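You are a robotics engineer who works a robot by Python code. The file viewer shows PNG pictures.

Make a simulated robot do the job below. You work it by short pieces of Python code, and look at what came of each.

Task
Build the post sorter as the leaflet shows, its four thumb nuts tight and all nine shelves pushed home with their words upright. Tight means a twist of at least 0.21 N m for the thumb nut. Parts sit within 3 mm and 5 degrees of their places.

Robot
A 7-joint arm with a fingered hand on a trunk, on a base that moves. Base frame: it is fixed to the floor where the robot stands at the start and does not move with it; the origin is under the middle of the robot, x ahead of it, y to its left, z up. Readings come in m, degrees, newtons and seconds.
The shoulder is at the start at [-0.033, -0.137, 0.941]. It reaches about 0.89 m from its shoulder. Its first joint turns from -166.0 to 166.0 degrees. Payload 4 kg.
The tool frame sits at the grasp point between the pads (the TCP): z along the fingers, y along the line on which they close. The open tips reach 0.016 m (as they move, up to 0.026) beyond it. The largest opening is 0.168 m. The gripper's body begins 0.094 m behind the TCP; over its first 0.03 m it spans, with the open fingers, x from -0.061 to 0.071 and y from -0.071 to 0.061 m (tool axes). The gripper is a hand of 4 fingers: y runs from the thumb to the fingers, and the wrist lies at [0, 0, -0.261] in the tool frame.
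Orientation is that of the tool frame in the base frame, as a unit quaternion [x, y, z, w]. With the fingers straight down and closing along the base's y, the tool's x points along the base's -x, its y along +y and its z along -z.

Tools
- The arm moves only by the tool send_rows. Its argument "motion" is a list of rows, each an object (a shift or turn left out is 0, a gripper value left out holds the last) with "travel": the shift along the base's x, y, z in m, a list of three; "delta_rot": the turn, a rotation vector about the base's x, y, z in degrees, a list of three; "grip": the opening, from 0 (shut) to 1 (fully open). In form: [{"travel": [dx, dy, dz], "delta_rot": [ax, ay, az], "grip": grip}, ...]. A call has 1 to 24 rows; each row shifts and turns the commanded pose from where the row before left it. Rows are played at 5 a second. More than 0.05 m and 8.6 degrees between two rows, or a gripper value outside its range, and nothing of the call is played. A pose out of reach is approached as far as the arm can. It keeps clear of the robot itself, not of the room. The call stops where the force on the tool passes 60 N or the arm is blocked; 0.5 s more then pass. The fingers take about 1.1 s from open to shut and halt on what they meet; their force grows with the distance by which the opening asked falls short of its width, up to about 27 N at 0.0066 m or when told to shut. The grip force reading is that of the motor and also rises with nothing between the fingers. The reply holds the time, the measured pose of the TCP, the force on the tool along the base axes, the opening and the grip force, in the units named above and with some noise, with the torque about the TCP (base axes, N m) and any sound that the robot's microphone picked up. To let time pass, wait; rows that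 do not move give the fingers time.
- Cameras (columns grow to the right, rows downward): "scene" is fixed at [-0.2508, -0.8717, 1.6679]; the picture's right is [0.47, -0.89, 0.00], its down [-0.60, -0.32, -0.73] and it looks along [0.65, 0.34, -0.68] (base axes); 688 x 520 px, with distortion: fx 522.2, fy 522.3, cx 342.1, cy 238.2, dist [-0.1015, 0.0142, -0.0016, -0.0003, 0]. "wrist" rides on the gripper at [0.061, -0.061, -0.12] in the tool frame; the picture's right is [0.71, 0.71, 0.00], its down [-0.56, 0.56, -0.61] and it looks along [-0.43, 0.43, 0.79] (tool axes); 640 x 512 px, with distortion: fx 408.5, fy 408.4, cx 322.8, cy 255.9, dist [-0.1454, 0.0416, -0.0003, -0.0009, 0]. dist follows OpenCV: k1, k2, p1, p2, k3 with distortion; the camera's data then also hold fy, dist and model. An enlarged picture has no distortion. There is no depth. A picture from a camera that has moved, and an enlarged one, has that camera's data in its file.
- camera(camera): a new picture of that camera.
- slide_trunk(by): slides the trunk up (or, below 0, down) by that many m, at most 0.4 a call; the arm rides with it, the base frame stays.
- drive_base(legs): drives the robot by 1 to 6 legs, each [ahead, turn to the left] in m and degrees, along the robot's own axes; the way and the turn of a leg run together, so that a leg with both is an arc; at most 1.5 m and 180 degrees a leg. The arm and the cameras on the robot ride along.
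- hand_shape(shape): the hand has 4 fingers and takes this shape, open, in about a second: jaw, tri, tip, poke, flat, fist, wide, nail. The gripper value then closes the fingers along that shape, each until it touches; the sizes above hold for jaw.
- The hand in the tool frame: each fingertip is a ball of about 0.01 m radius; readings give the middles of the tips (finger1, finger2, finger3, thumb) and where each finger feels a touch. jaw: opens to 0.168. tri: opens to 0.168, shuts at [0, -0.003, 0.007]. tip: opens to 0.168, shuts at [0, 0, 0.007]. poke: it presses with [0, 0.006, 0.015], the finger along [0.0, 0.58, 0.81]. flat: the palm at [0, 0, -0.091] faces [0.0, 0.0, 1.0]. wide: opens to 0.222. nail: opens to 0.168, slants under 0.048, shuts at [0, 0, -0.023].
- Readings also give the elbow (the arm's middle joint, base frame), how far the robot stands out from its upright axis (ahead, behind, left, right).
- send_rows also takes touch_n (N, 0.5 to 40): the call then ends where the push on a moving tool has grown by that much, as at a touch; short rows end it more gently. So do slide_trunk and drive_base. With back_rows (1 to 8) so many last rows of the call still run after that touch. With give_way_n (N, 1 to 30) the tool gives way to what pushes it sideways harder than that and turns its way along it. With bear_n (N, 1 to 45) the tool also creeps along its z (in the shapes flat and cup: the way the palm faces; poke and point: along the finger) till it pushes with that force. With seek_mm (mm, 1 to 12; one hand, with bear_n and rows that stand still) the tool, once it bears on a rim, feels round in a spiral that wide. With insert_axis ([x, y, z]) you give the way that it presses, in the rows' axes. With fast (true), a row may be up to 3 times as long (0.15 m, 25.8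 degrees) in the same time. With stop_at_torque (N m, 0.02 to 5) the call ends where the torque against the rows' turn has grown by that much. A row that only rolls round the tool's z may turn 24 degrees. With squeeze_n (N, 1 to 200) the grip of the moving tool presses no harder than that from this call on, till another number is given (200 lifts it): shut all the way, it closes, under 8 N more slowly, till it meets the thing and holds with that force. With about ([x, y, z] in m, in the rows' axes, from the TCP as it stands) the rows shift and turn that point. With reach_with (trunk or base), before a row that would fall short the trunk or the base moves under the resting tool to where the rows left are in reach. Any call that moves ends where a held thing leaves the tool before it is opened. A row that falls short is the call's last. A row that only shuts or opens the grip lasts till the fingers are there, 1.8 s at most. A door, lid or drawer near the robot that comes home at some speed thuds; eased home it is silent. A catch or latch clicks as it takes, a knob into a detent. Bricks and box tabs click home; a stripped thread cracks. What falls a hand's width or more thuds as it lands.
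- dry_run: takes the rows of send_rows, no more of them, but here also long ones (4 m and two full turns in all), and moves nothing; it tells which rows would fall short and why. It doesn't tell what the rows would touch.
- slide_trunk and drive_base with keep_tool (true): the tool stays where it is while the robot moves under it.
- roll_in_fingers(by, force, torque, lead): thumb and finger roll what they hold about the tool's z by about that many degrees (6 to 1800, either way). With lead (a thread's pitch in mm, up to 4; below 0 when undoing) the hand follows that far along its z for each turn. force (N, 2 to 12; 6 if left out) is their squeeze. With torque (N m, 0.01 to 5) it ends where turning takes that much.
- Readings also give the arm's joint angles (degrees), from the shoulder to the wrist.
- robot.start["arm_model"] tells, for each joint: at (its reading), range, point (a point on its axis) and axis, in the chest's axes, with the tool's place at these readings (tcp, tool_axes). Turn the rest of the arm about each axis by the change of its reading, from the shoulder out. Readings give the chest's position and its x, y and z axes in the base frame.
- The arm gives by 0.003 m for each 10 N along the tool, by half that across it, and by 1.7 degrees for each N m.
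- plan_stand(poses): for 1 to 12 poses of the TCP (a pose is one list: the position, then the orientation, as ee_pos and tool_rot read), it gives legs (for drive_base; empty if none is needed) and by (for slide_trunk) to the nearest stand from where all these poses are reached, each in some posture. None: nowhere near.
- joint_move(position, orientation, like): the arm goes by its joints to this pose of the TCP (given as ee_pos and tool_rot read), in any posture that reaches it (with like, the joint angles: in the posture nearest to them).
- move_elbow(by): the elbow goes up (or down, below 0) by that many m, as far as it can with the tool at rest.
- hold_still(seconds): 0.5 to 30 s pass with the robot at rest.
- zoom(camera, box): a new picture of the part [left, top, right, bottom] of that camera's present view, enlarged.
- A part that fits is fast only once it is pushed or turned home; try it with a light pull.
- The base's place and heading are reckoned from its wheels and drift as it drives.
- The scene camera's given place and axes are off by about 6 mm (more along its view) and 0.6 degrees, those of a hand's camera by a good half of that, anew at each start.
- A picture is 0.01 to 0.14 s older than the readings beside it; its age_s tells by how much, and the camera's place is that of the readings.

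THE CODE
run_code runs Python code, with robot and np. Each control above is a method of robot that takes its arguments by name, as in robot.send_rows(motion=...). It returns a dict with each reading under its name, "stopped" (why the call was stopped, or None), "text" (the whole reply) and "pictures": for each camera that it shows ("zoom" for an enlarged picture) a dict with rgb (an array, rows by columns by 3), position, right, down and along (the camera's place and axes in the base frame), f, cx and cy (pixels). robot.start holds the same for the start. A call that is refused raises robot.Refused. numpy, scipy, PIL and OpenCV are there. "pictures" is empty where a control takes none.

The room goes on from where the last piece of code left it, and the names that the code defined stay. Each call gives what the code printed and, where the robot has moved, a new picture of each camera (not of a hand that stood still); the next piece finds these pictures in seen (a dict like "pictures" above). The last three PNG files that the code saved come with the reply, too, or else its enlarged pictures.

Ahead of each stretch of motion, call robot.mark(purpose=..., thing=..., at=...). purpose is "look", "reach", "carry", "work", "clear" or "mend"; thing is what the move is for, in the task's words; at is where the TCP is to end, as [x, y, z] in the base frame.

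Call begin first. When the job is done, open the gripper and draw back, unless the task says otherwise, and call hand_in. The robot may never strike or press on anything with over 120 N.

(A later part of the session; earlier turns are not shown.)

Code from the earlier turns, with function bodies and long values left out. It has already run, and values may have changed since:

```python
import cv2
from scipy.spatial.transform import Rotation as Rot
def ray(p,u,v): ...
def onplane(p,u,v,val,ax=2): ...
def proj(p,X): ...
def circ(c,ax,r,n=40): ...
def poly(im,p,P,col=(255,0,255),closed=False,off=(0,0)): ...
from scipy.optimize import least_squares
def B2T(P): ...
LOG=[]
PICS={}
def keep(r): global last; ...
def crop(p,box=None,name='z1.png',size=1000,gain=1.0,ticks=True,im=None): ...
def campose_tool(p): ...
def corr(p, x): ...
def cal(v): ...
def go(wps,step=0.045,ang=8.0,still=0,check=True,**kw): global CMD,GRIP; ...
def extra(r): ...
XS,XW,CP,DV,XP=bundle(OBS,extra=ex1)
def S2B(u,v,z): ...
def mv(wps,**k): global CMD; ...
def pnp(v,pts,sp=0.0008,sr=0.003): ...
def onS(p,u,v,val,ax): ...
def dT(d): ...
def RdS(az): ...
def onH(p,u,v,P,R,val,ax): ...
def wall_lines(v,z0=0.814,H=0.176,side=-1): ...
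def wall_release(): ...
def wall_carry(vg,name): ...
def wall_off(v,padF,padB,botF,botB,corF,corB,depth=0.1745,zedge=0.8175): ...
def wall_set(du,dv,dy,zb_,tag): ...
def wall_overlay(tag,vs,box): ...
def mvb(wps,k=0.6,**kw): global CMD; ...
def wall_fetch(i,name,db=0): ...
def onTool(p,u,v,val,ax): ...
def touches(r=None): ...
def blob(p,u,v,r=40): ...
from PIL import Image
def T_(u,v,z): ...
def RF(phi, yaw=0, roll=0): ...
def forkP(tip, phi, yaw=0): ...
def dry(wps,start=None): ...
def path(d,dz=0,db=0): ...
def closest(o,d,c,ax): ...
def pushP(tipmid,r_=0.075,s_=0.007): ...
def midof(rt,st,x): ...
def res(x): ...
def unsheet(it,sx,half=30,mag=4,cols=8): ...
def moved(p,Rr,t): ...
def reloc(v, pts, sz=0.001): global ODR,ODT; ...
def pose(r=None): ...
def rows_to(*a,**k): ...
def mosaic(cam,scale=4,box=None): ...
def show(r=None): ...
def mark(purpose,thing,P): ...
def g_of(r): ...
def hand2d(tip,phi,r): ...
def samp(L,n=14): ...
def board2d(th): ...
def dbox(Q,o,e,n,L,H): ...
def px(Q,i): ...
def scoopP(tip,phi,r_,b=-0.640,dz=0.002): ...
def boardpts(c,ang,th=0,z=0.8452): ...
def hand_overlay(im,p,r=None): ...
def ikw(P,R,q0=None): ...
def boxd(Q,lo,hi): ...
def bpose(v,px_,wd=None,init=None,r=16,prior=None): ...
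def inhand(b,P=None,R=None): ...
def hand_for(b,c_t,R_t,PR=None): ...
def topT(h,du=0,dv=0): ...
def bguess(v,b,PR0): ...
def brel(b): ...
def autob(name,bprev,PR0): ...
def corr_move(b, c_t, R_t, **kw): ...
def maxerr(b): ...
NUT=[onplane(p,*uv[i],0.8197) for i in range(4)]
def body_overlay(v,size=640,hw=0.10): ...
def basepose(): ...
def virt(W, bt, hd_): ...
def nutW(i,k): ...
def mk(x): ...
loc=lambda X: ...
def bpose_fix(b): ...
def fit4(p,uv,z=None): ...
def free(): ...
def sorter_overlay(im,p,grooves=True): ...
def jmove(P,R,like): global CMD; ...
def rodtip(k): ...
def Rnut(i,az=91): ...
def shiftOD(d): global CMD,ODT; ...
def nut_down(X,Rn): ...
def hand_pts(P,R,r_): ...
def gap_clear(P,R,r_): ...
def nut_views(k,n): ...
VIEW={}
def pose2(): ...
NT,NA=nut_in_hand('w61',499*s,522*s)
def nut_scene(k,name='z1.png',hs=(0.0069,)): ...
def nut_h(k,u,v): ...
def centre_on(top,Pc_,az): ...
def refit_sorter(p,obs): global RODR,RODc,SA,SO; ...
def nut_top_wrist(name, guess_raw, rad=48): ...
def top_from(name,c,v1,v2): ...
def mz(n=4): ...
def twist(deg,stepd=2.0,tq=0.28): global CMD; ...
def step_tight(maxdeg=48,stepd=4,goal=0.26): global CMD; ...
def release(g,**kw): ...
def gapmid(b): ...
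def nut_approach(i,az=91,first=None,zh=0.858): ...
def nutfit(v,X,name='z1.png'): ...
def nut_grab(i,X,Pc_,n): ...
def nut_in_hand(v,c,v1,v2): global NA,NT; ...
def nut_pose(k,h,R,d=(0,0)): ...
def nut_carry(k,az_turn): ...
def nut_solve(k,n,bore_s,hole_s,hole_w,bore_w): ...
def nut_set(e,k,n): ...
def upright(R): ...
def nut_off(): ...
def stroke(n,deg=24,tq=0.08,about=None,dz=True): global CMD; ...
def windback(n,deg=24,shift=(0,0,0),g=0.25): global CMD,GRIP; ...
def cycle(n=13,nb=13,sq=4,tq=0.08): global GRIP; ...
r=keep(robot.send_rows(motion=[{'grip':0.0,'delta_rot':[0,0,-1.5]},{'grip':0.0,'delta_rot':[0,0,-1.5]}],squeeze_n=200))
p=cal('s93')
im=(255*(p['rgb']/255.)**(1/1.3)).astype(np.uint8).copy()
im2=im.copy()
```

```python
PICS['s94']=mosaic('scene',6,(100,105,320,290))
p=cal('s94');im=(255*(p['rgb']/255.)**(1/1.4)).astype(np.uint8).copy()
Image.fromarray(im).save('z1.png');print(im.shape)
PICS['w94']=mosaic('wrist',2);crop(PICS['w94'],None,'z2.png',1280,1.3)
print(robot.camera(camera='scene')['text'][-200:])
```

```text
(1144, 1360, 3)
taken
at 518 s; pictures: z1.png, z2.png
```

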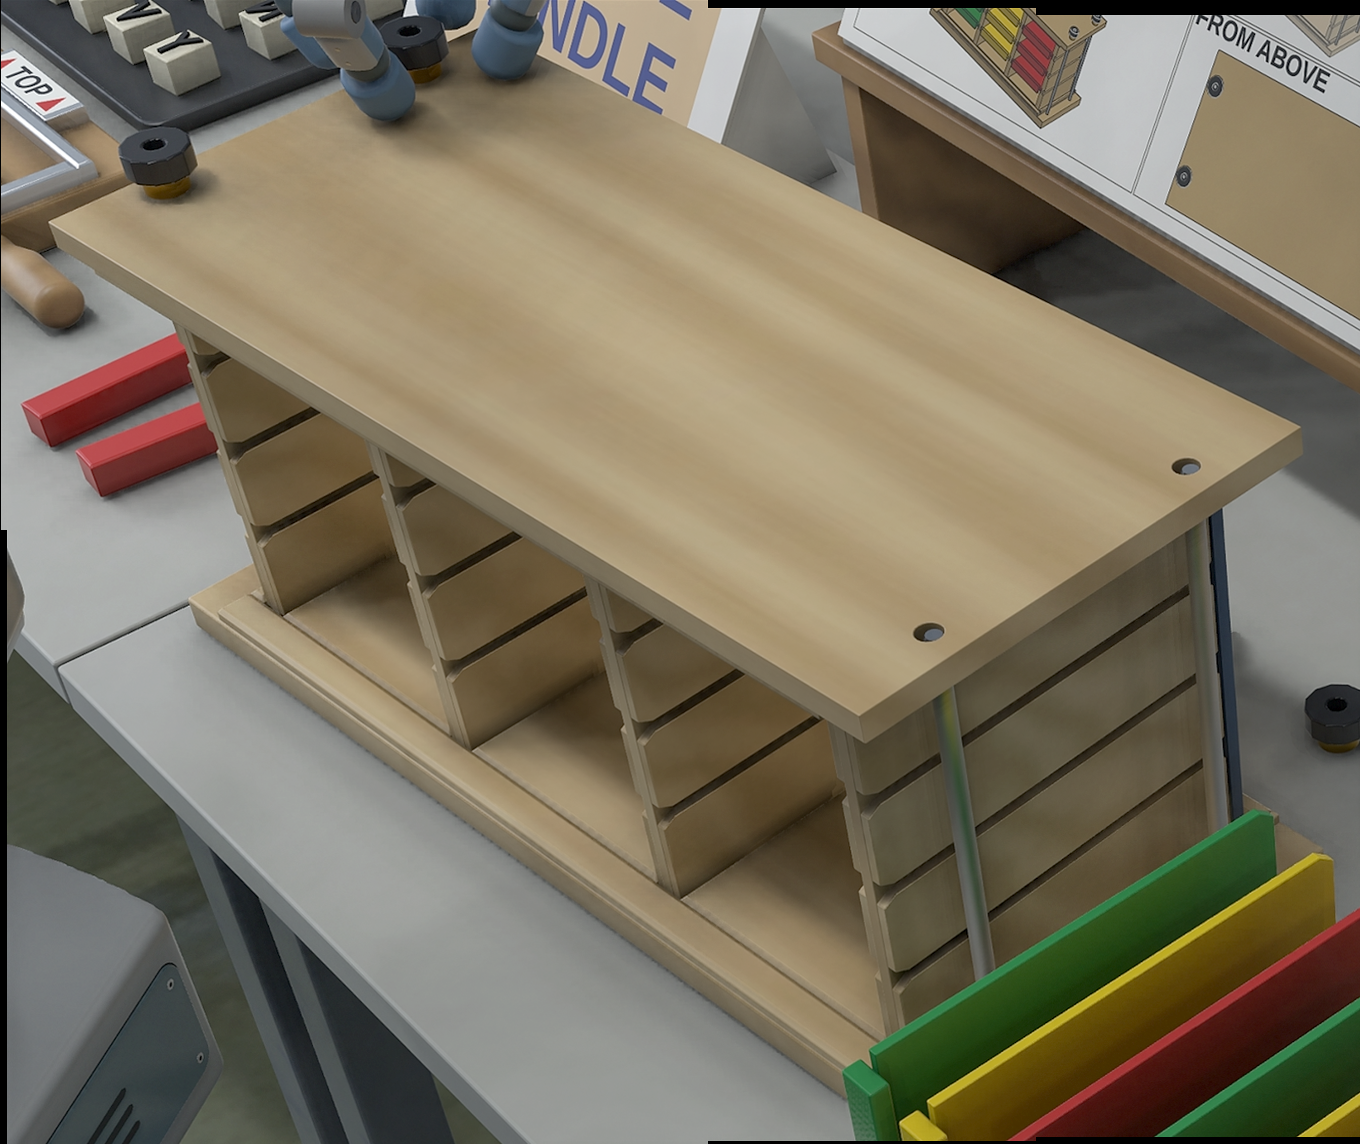

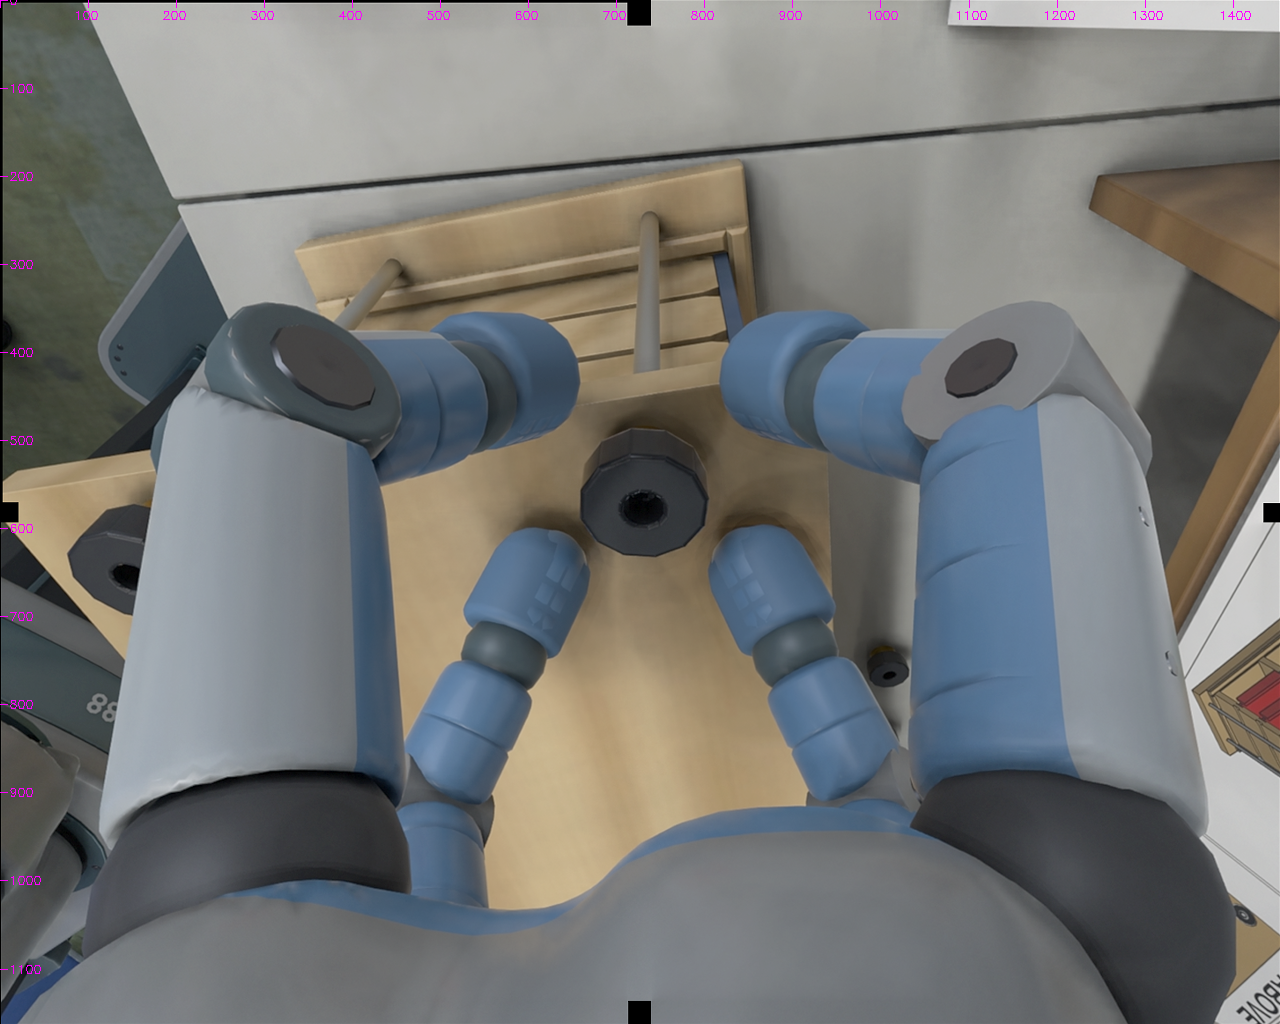

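```python
def lift_r(save=None):
    X=S2B(0.1025,-0.225,1.003);u,v=proj(corr(robot.camera(camera='scene')['pictures']['scene'],XS),X)[0]
    p=corr(robot.zoom(camera='scene',box=[int(u-70),int(v-25),int(u+20),int(v+43)])['pictures']['zoom'],XS)
    zs=np.arange(0.03,-0.01,-0.0002);out=[]
    for vv in (-0.23,-0.22,-0.21):
        uv=proj(p,np.array([S2B(0.1025,vv,1.003+z) for z in zs]));c=cv2.remap(p['rgb'].astype(np.float32),uv[:,:1].astype(np.float32),uv[:,1:].astype(np.float32),cv2.INTER_LINEAR)[:,0]
        w=c[:,0]-c[:,2];out.append(zs[np.argmax(w>(w[:10].mean()+w[-10:].mean())/2)])
    if save: Image.fromarray(p['rgb']).save(save)
    return round(float(np.median(out)),4)
print('lift',lift_r())
mark('mend','thumb nut',pose()[0])
r=keep(robot.send_rows(motion=[{'grip':0.0}],squeeze_n=200));GRIP=0;show(r);off=nut_off();print(off)
def turn(deg,n,off):
    R=Rot.from_quat(last['tool_rot']).as_matrix()
    r=keep(robot.send_rows(motion=[dict(delta_rot=[0,0,deg/n])]*n,about=(R@off).tolist()));show(r);extra(r);return r
for deg,n in ((6,3),(10,3),(24,3),(40,3)):
    r=turn(deg,n,off);h=lift_r('z1.png');print('lift',h)
    if h<0.0015 or r['stopped']: break
CMD=None
```

```text
lift 0.0144
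t 519.8 stop None T [0.544  0.2362 1.0273] F [1.3 1.3 0.7] M [ 0.01 -0.05 -0.05] w 0.0269 gf 21.5 q [-12.1, 24.2, 8.7, 101.8, -1.5, 69.9, 76.0] chest z 1.1005
[-0.0017  0.0001  0.    ]
t 520.8 stop None T [0.544  0.2366 1.027 ] F [ 1.2  2.7 -0.3] M [-0.02 -0.03 -0.28] w 0.0273 gf 27.8 q [-11.6, 23.0, 8.4, 102.3, -0.7, 69.5, 70.2] chest z 1.1005
   ['touch: [[0.0111, -0.0016, 0.0049], [0.0001, 0.0138, 0.0065], [-0.0158, 0.0013, 0.0038], [-0.0012, -0.0141, 0.0055]]']
lift 0.0116
t 521.7 stop None T [0.5436 0.2368 1.0265] F [ 1.8  1.7 -0.6] M [-0.04 -0.05 -0.29] w 0.0273 gf 27.4 q [-10.3, 21.0, 8.1, 102.7, -0.3, 69.3, 60.7] chest z 1.1005
   ['touch: [[0.0116, -0.0006, 0.0043], [-0.0007, 0.0143, 0.0066], [-0.016, 0.0012, 0.0044], [-0.0007, -0.0137, 0.0045]]']
lift 0.0116
t 522.6 stop None T [0.5423 0.2369 1.0265] F [2.1 4.8 0.1] M [ 0.03 -0.06 -0.21] w 0.0278 gf 27.7 q [-7.2, 16.2, 7.2, 103.7, -0.1, 69.1, 38.0] chest z 1.1005
   ['touch: [[0.0112, -0.0004, 0.0046], [0.0, 0.0131, 0.0063], [-0.0163, 0.0008, 0.0037], [-0.0009, -0.0138, 0.004]]']
lift 0.008
t 523.9 stop None T [0.5404 0.2366 1.0267] F [ 0.7  2.7 -0.9] M [ 0.06 -0.02 -0.09] w 0.0278 gf 27.0 q [-1.7, 7.8, 6.4, 104.7, 0.4, 69.2, 0.3] chest z 1.1005
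   ['touch: [[0.0112, -0.0014, 0.005], [-0.0003, 0.0139, 0.0054], [-0.0159, 0.001, 0.0039], [-0.0006, -0.0134, 0.0051]]']
lift 0.0048
at 524 s; pictures: scene, wrist, z1.png
```

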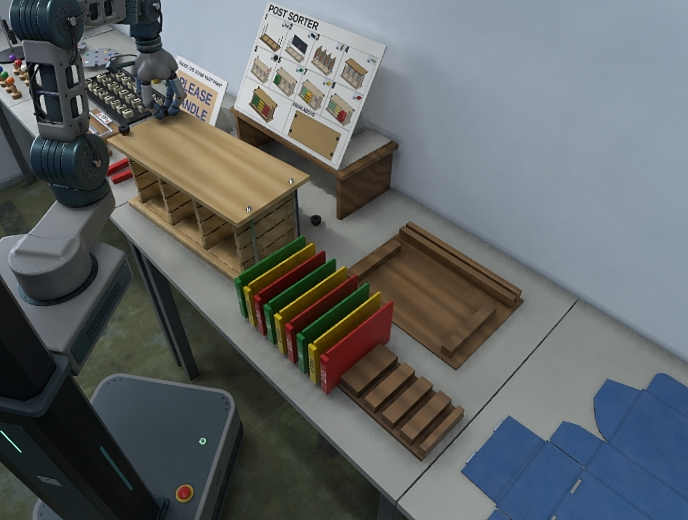

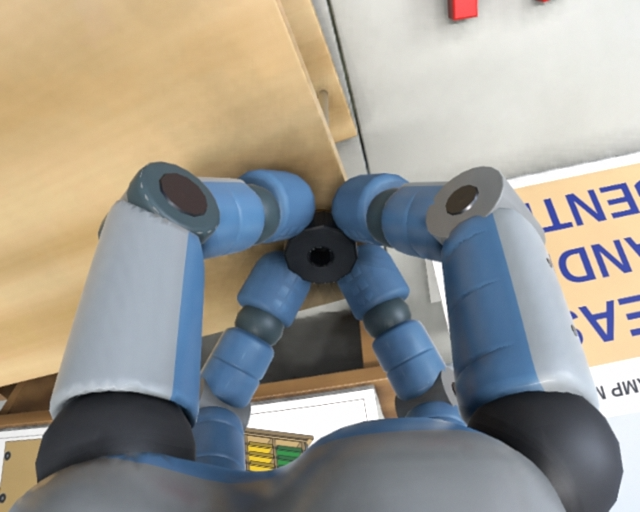

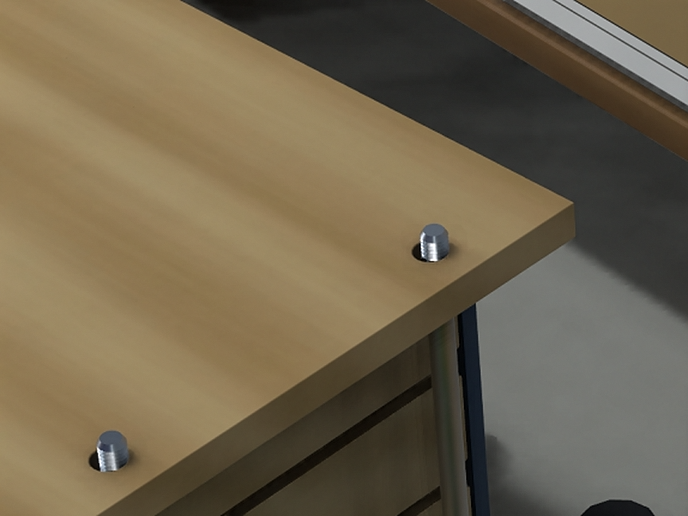

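```python
for deg,n in ((48,3),(24,2)):
    r=turn(deg,n,off);h=lift_r('z1.png');print('lift',h)
    if h<0.0015 or r['stopped']: break
CMD=None
print([ (l['clock'],l['joint angles'][6],l['torque'][2],l['contact_force'],l['stopped']) for l in LOG if 'ee_pos' in l and 330<l['clock']<437])
```

```text
t 524.8 stop None T [0.5399 0.2341 1.0262] F [-1.7  0.7  0.8] M [ 0.05  0.02 -0.06] w 0.0279 gf 26.5 q [5.2, -2.6, 5.9, 105.3, 0.9, 69.1, -45.0] chest z 1.1006
   ['touch: [[0.0112, 0.0001, 0.0051], [-0.0003, 0.0136, 0.0059], [-0.0161, -0.0003, 0.0036], [0.0001, -0.0145, 0.0056]]']
lift 0.0032
t 525.7 stop None T [0.539  0.2341 1.0265] F [-0.5  0.6  0.9] M [ 0.03  0.02 -0.04] w 0.0275 gf 19.0 q [8.7, -7.7, 5.8, 105.5, 0.8, 68.9, -67.0] chest z 1.1005
   ['touch: [[0.011, 0.0001, 0.0054], [-0.0004, 0.0125, 0.0061], [-0.0162, -0.0002, 0.0047], [-0.0002, -0.0141, 0.0053]]']
lift 0.002
[(339.9, -0.7, -0.03, [0.4, 0.4, 1.4], None), (418.8, 93.3, -0.01, [0.1, 0.1, -0.8], None), (419.6, 93.3, -0.01, [0.0, 0.0, 0.5], None), (421.3, 70.8, 0.0, [-1.1, -0.1, 0.6], None), (424.0, 71.0, -0.08, [0.9, 0.2, -0.2], None), (429.7, 97.5, 0.19, [-0.1, -0.8, 0.2], 'stopped in row 16: the torque grew by the amount asked; the commanded pose is now the measured one'), (431.0, 99.4, 0.01, [0.4, 0.2, 0.4], 'stopped in row 4: the torque grew by the amount asked; the commanded pose is now the measured one'), (431.5, 99.5, 0.06, [-0.7, 0.2, 0.5], None), (432.4, 102.9, 0.3, [-2.4, -1.9, 0.1], None), (432.9, 102.9, 0.27, [-2.1, -2.1, -0.2], None), (433.4, 102.9, 0.25, [-3.5, -2.0, 0.0], None), (434.3, 105.6, 0.33, [0.2, 0.5, 0.3], None), (436.2, 105.8, -0.01, [-0.1, -1.8, 2.6], None)]
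at 526 s; pictures: scene, wrist, z1.png
```

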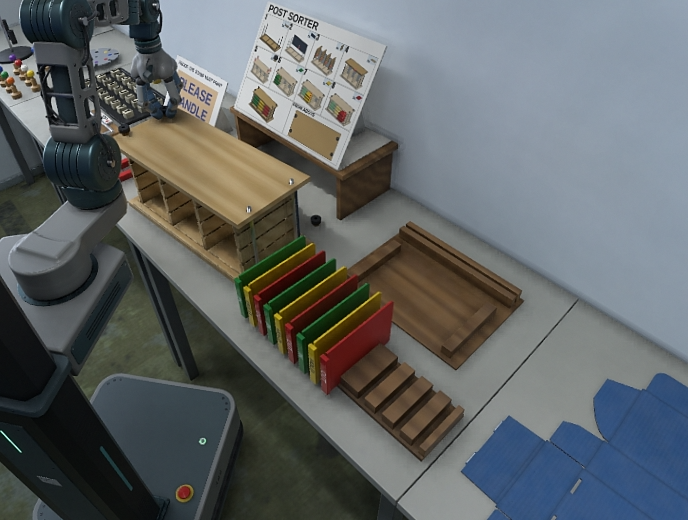

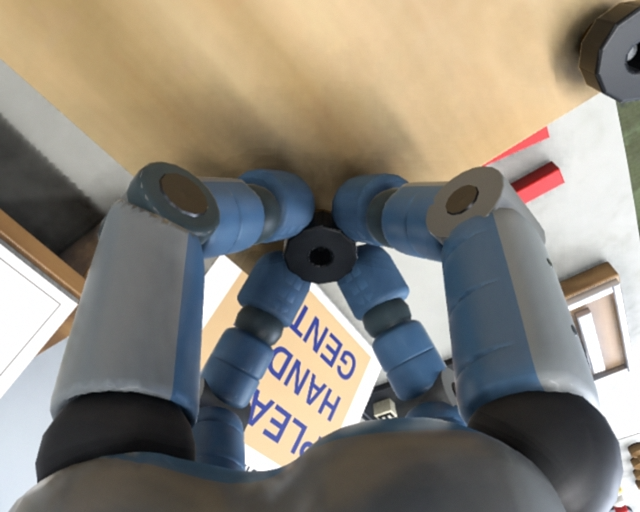

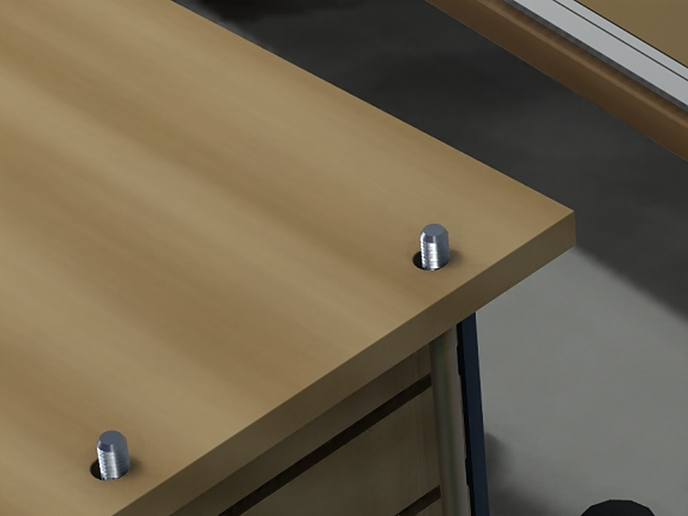

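```python
mark('clear','thumb nut',pose()[0]+[0,0,0.04])
assert release(0.29)
P,R=pose()
r=mv([(P+[0,0,0.035],R,None,0.018)],touch_n=6)
assert not r['stopped']
r=nut_approach(2)
PICS['w95']=mosaic('wrist',4,(250,130,400,310));nutfit('w95',np.r_[NUT[2][:2],0.8197])
```

```text
t 527.2 stop None T [0.5391 0.2344 1.0265] F [ 0.8 -0.3  0.1] M [-0.03  0.01  0.02] w 0.0489 gf 0.0 q [8.6, -7.7, 5.8, 105.4, 1.0, 68.9, -66.9] chest z 1.1005
   ['mean force: [-0.23, 0.12, 0.76]', 'touch: [[0.0349, -0.0018, 0.0177], -, -, -]']
   tips [[0.0344, 0.0008, 0.0073], [0.0, 0.0341, 0.0075], [-0.0349, 0.0004, 0.0063], [0.0, -0.0337, 0.0067]]
t 527.9 stop None T [0.5391 0.2344 1.0265] F [0.  0.2 0.1] M [-0.04  0.04  0.01] w 0.049 gf 0.0 q [8.6, -7.7, 5.8, 105.4, 0.9, 68.9, -66.9] chest z 1.1005
   ['mean force: [0.11, -0.27, 0.65]']
   tips [[0.0344, 0.0008, 0.0073], [0.0, 0.0341, 0.0075], [-0.0349, 0.0004, 0.0063], [0.0, -0.0337, 0.0067]]
free True
t 529.7 stop None T [0.5406 0.2338 1.0624] F [-0.2 -0.1 -0.3] M [-0.03  0.01 -0.01] w 0.0494 gf 0.0 q [8.6, -7.6, 4.3, 100.0, 1.4, 75.9, -67.5] chest z 1.1005
   err mm [ 1.5 -0.6  0.9] deg [0. 0. 0.] tips [[0.0344, 0.0008, 0.0073], [0.0, 0.0341, 0.0075], [-0.0349, 0.0004, 0.0063], [0.0, -0.0337, 0.0067]]
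[{'slab': np.float64(0.0219), 'top': np.float64(0.0016), 'panel': np.float64(0.0131)}, {'slab': np.float64(0.0103), 'top': np.float64(0.0127), 'panel': np.float64(0.0148)}]
t 535.9 stop None T [ 0.6755 -0.0851  0.8565] F [ 0.3 -0.2 -0.2] M [ 0.   -0.01 -0.01] w 0.0477 gf 0.1 q [20.1, 29.2, 35.6, 99.1, 0.0, 44.2, 31.1] chest z 1.1006
   err mm [-1.9 -1.1 -1.5] deg [-0.15 -0.05  0.07] tips [[0.0327, -0.0004, 0.0068], [0.0, 0.0324, 0.0057], [-0.0331, -0.0003, 0.0057], [-0.0009, -0.0328, 0.007]]
at 536 s; pictures: scene, wrist, z1.png
```

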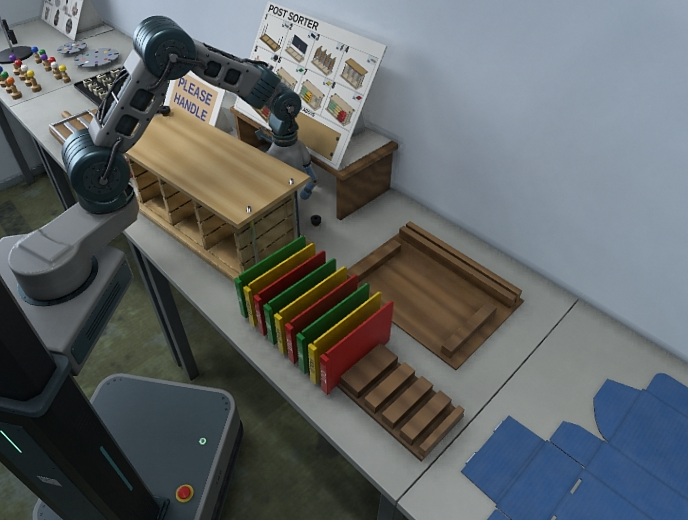

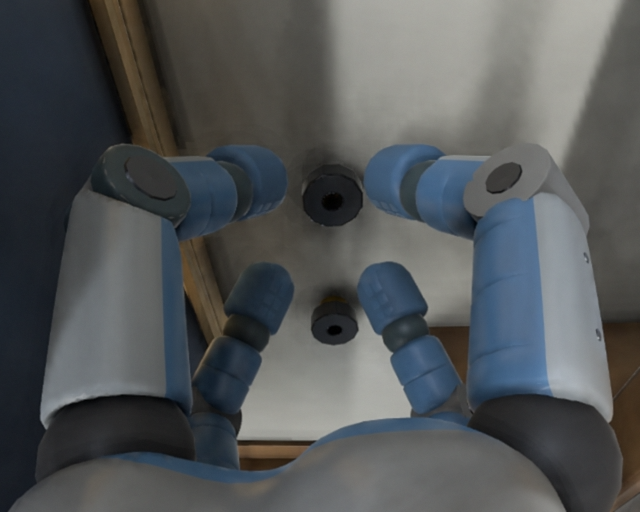

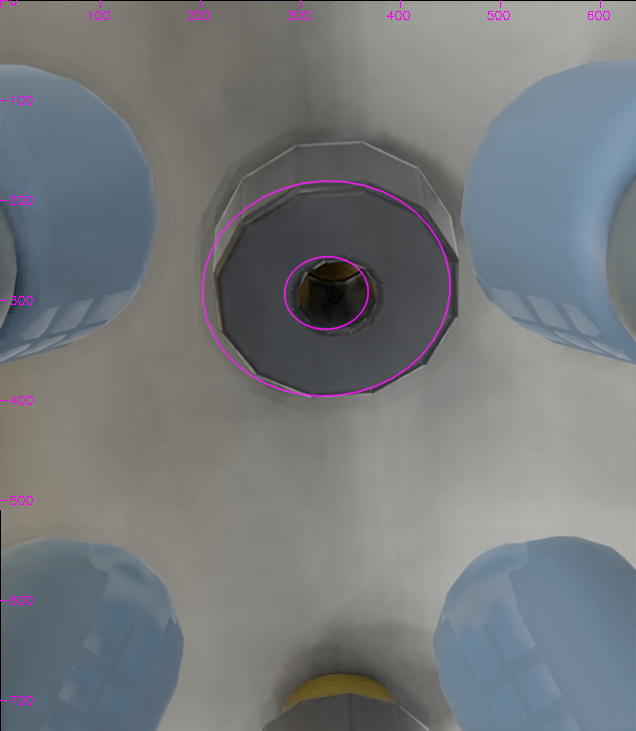

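```python
top,Pc_=top_from('w95',(337,294),(216,282),(460,308))
X=onplane(cal('w95'),337,294,0.8197);print(B2T(X))
nut_grab(2,X,Pc_,96)
```

```text
range 0.1799 top [ 0.6818 -0.0855  0.8174] in tool [0.0015 0.0031 0.0389]
[ 0.6816 -0.0841  0.8197]
{'slab': np.float64(0.0037), 'top': np.float64(0.0221), 'panel': np.float64(0.0177)}
t 537.8 stop None T [ 0.6822 -0.0849  0.8203] F [ 0.2 -1.2  0.6] M [ 0.01 -0.02  0.02] w 0.0477 gf 0.0 q [20.5, 28.6, 41.4, 97.7, 0.0, 40.0, 31.3] chest z 1.1005
   err mm [ 1.8 -0.4  0.1] deg [-0.12  0.11  0.07] tips [[0.0327, -0.0004, 0.0068], [0.0, 0.0324, 0.0057], [-0.0331, -0.0003, 0.0057], [-0.0009, -0.0328, 0.007]]
  tips T [[0.7047, -0.0611, 0.8138], [0.7056, -0.1074, 0.815], [0.6591, -0.1085, 0.8143], [0.658, -0.0628, 0.8129]]
centre brightness 16.45925925925926
t 539.7 stop None T [ 0.682  -0.0849  0.8203] F [-0.3  0.1  0.6] M [-0.03  0.01  0.01] w 0.0243 gf 7.3 q [20.5, 28.6, 41.3, 97.7, 0.0, 39.9, 31.3] chest z 1.1005
   ['mean force: [-0.09, 0.0, 0.27]', 'touch: [[0.0132, 0.0007, 0.0065], [0.0008, 0.0159, 0.0061], [-0.0153, 0.0007, 0.0058], [-0.0005, -0.0118, 0.0062]]']
   tips [[0.0204, 0.0005, 0.0061], [0.0, 0.0225, 0.006], [-0.0223, -0.0002, 0.0057], [0.0004, -0.019, 0.0056]]
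  tips T [[0.6966, -0.0705, 0.8144], [0.6983, -0.1005, 0.8146], [0.6664, -0.1008, 0.8144], [0.6687, -0.0714, 0.8144]]
  touch [[0.0132, 0.0007, 0.0065], [0.0008, 0.0159, 0.0061], [-0.0153, 0.0007, 0.0058], [-0.0005, -0.0118, 0.0062]]
  touch T [[0.6917, -0.0759, 0.814], [0.6941, -0.0953, 0.8145], [0.672, -0.0964, 0.8144], [0.6732, -0.077, 0.8139]]
at 540 s; pictures: scene, wrist, z1.png
```

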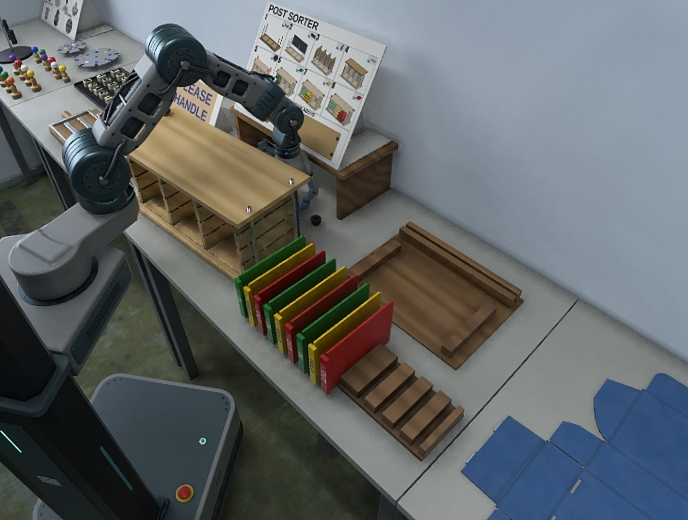

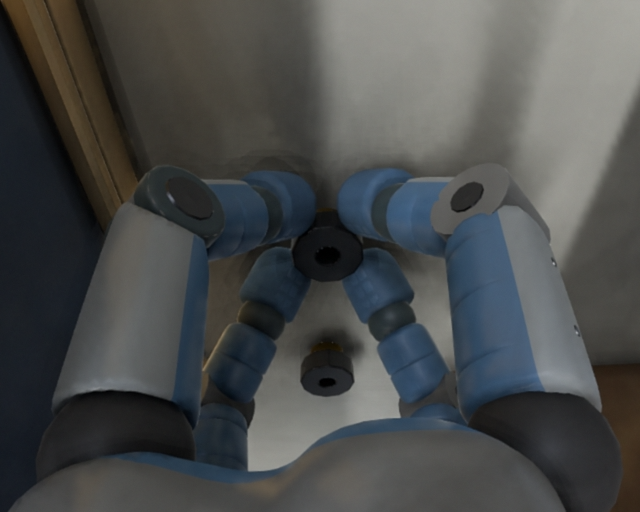

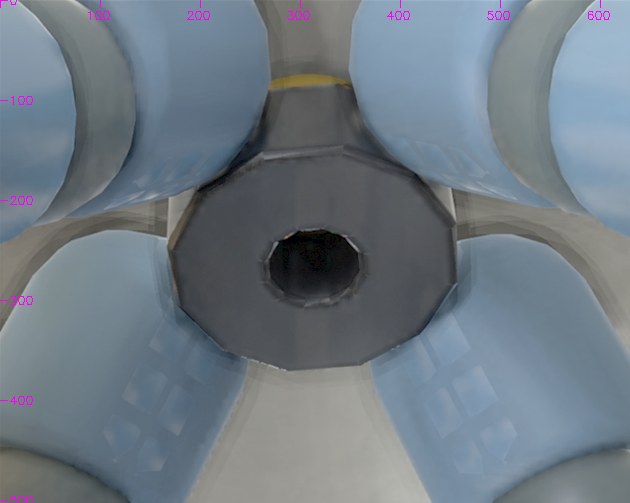

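```python
nut_in_hand('w96',(314,262),(169,250),(457,280))
r=nut_carry('FR',54)
nut_views('FR',97);print('lift',lift_r())
```

```text
range 0.1513 top [ 0.6846 -0.0894  0.8179] in tool [-0.0016  0.0026  0.0031]
foot in tool [-0.0014  0.0018  0.0219] [ 0.011  0.015 -1.   ]
[{'slab': np.float64(0.0077), 'top': np.float64(0.0088), 'panel': np.float64(0.0205)}, {'slab': np.float64(0.0063), 'top': np.float64(0.0096), 'panel': np.float64(0.0235)}, {'slab': np.float64(0.0291), 'top': np.float64(0.012), 'panel': np.float64(0.0242)}]
t 544.2 stop None T [ 0.4561 -0.2249  1.0462] F [-0.3  0.2  0. ] M [ 0.03 -0.01 -0.01] w 0.023 gf 6.7 q [46.0, 34.0, -17.4, 125.3, -3.3, 72.3, -50.6] chest z 1.1005
   ['mean force: [0.27, -0.07, -0.13]', 'touch: [[0.0135, 0.0011, 0.0069], [0.0004, 0.0157, 0.0062], [-0.0152, 0.0013, 0.0061], [-0.0001, -0.0127, 0.0055]]']
   err mm [-1.2 -1.6 -1. ] deg [0.03 0.27 0.32] tips [[0.0201, -0.0003, 0.0071], [0.0, 0.0225, 0.006], [-0.0223, -0.0002, 0.0057], [0.0004, -0.019, 0.0056]]
foot vs rod (T, mm) [-3.5 -3.6  8.5]
lift 0.0028
at 544 s; pictures: scene, wrist, z1.png
```

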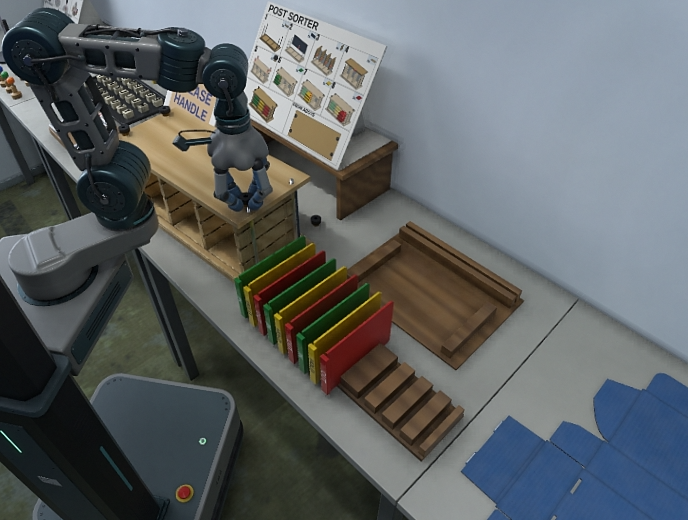

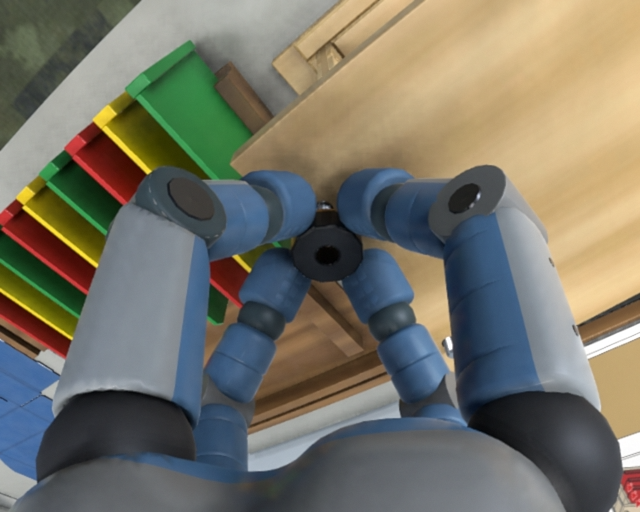

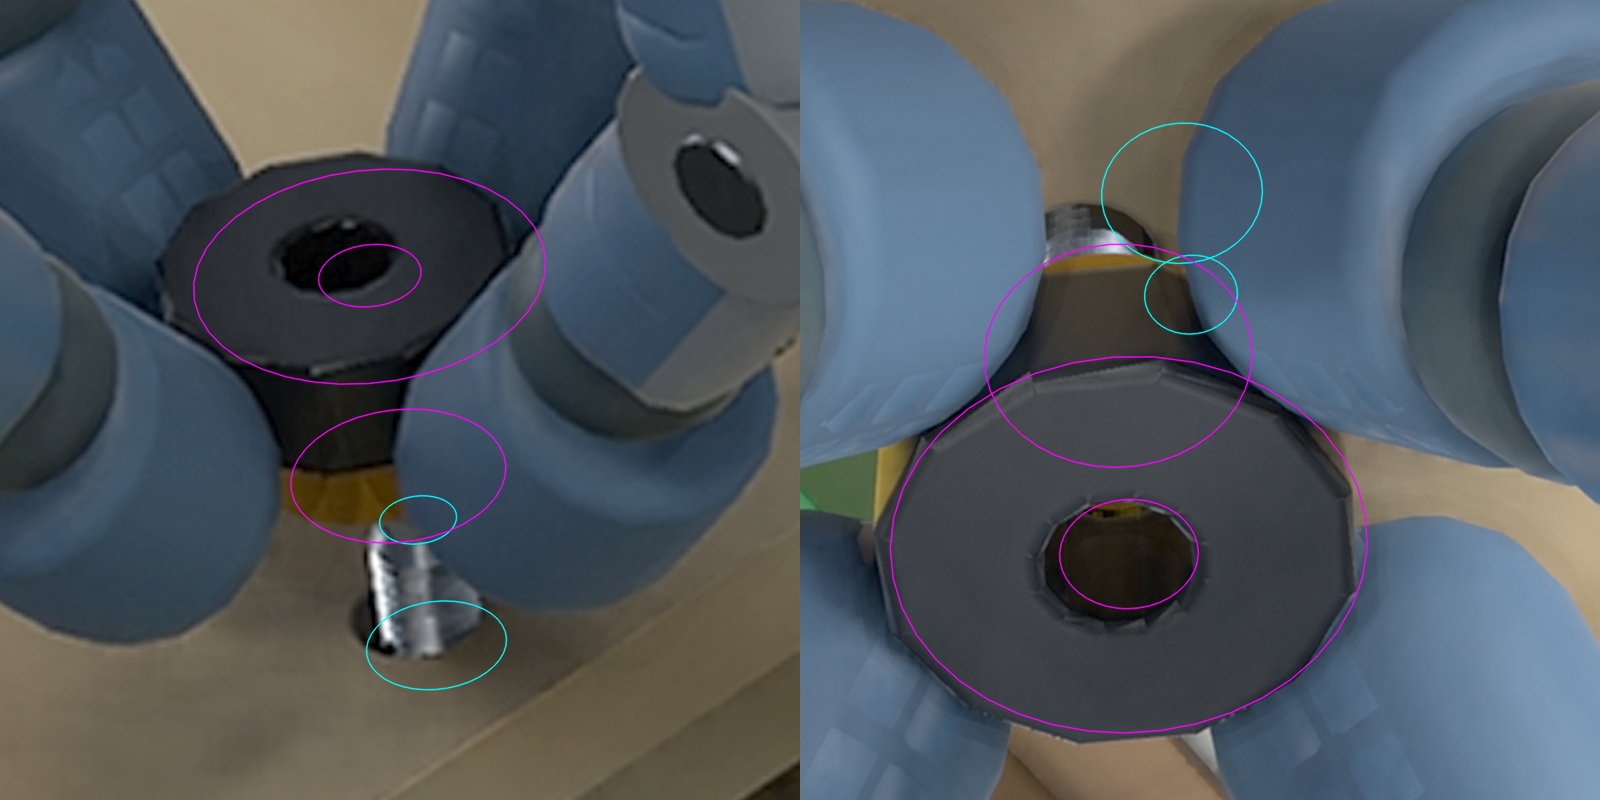

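```python
def nut_solve2(k,n,bore_s,rod_s,rod_w,bore_w,zb):
    qs,qw=VIEW['s%d'%n],VIEW['w%d'%n];P,R=campose_tool(PICS['w%d'%n]);top0=P+R@(NT+NA*0.0197)
    H=onplane(qs,*rod_s,zb);X=np.r_[H[:2],1.0158];print('rod vs model',(B2T(X-rodtip(k))*1000).round(1))
    o,d=ray(qw,bore_w[0]-800,bore_w[1]);top=o+d*np.linalg.norm(top0-o)
    def f(x):
        e=[(proj(moved(qw,np.eye(3),x),H)[0]-[rod_w[0]-800,rod_w[1]])/15,(proj(qs,top+x)[0]-bore_s)/15]
        return np.concatenate(e+[x/0.01])
    s_=least_squares(f,np.zeros(3),x_scale=0.001);foot=top+s_.x-R@NA*0.0197
    print('hand bias',(B2T(s_.x)*1000).round(1),'res',s_.fun[:-3].round(2),'foot vs rod T mm',(B2T(foot-X)*1000).round(1));return foot-X
e=nut_solve2('FR',97,(335,258),(425,619),(1079,258),(1119,563),1.0058)
```

```text
rod vs model [-0.5  0.2  0. ]
hand bias [ 2.7  6.4 -4.3] res [ 0.22  0.25  0.23 -0.29] foot vs rod T mm [-1.4  2.6  6.1]
at 544 s; pictures: none, as the robot has not moved
```

```python
r=go([(CMD[0]-np.r_[e[:2],0]*1.1-[0,0,e[2]-0.002],CMD[1],None,0.003)],touch_n=3,check=False,still=1)
nut_views('FR',98)
```

```text
t 545.3 stop None T [ 0.4576 -0.2262  1.0419] F [ 1.3 -0.3  0.1] M [-0.05  0.02 -0.01] w 0.0231 gf 6.6 q [46.1, 33.8, -16.5, 125.5, -3.1, 71.3, -50.7] chest z 1.1005
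   ['touch: [[0.0132, 0.001, 0.0059], [-0.0005, 0.0157, 0.0057], [-0.0149, 0.0007, 0.0064], [-0.0011, -0.0116, 0.0056]]']
   err mm [-1.2 -0.  -1.1] deg [0.03 0.27 0.32] tips [[0.0201, -0.0003, 0.0071], [0.0, 0.0225, 0.006], [-0.0223, -0.0002, 0.0057], [0.0004, -0.019, 0.0056]]
foot vs rod (T, mm) [-2.  -4.9  4.2]
at 545 s; pictures: scene, wrist, z1.png
```

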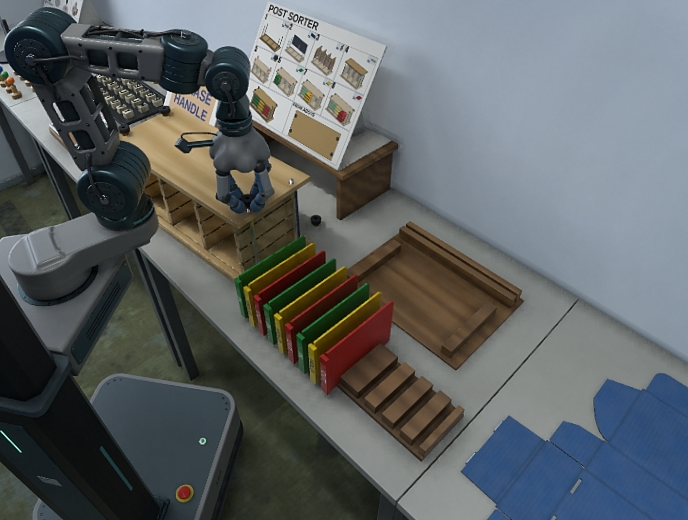

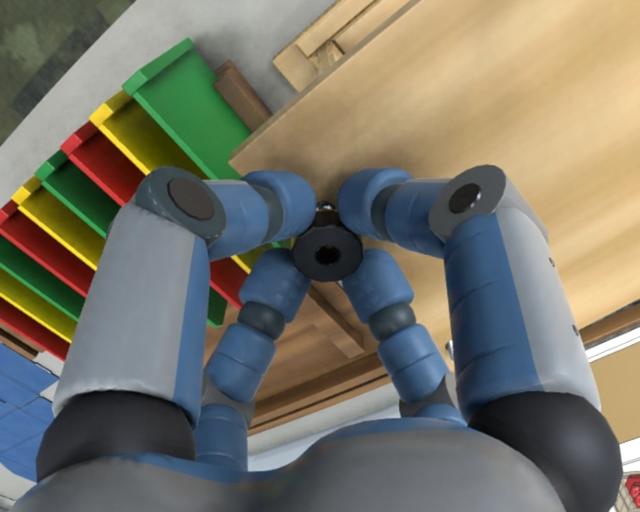

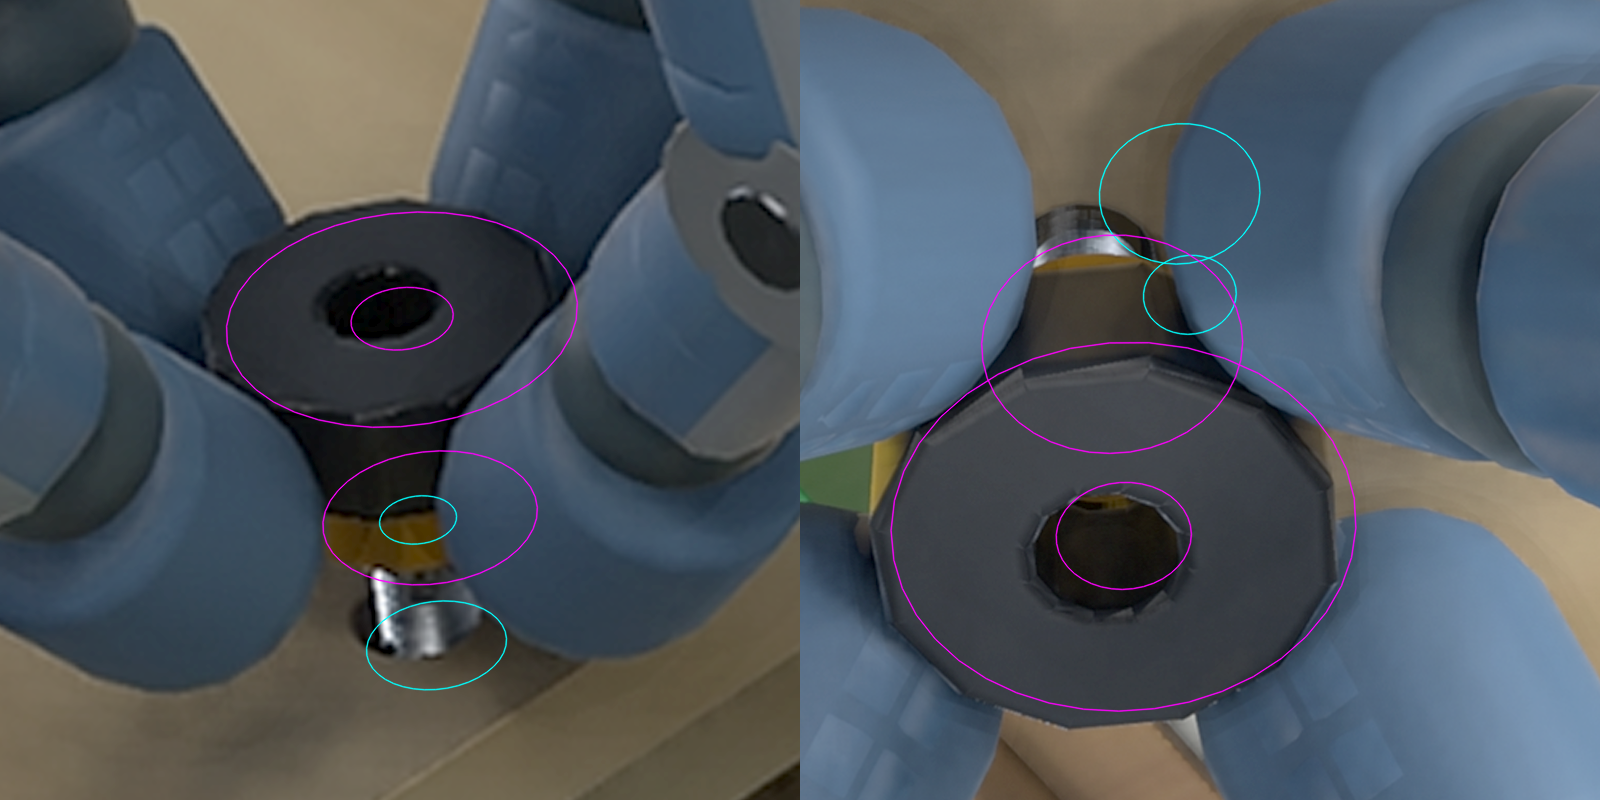

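```python
e=nut_solve2('FR',98,(380,304),(425,619),(1085,260),(1108,553),1.0058)
if np.hypot(*e[:2])<0.002:
    z0=pose2()[0][2];lat=-np.r_[e[:2],0]*1.2
    r=go([(CMD[0]+lat+[0,0,-e[2]+0.0008],CMD[1],None,0.003),(CMD[0]+lat+[0,0,-e[2]-0.007],CMD[1],None,0.002)],touch_n=3,check=False)
    print('foot below tip by',(z0-pose2()[0][2]-e[2]).round(4));nut_views('FR',99)
```

```text
rod vs model [-0.5  0.2  0. ]
hand bias [ 2.3  6.2 -3.9] res [ 0.13  0.08  0.08 -0.14] foot vs rod T mm [0.3 0.3 1.8]
t 547.2 stop stopped in row 5: the force on the tool changed by as much as was asked; the commanded pose now lies on the row's line, as far along as the tool got T [ 0.4565 -0.2264  1.0333] F [ 1.7 -0.5 -0.2] M [-0.02  0.02 -0.02] w 0.0231 gf 7.5 q [46.1, 33.8, -16.1, 126.9, -2.9, 69.4, -51.1] chest z 1.1005
   ['touch: [[0.0122, 0.0014, 0.0061], [0.0001, 0.0161, 0.006], [-0.0144, 0.0005, 0.006], [-0.0012, -0.011, 0.0066]]', "stopped in row 5: the force on the tool changed by as much as was asked; the commanded pose now lies on the row's line, as far along as the tool got"]
   err mm [-1.9  0.1 -1. ] deg [0.13 0.21 0.32] tips [[0.0201, -0.0003, 0.0071], [0.0, 0.0225, 0.006], [-0.0223, -0.0002, 0.0057], [0.0004, -0.019, 0.0056]]
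foot below tip by 0.0077
foot vs rod (T, mm) [-3.  -5.1 -4.4]
at 547 s; pictures: scene, wrist, z1.png
```

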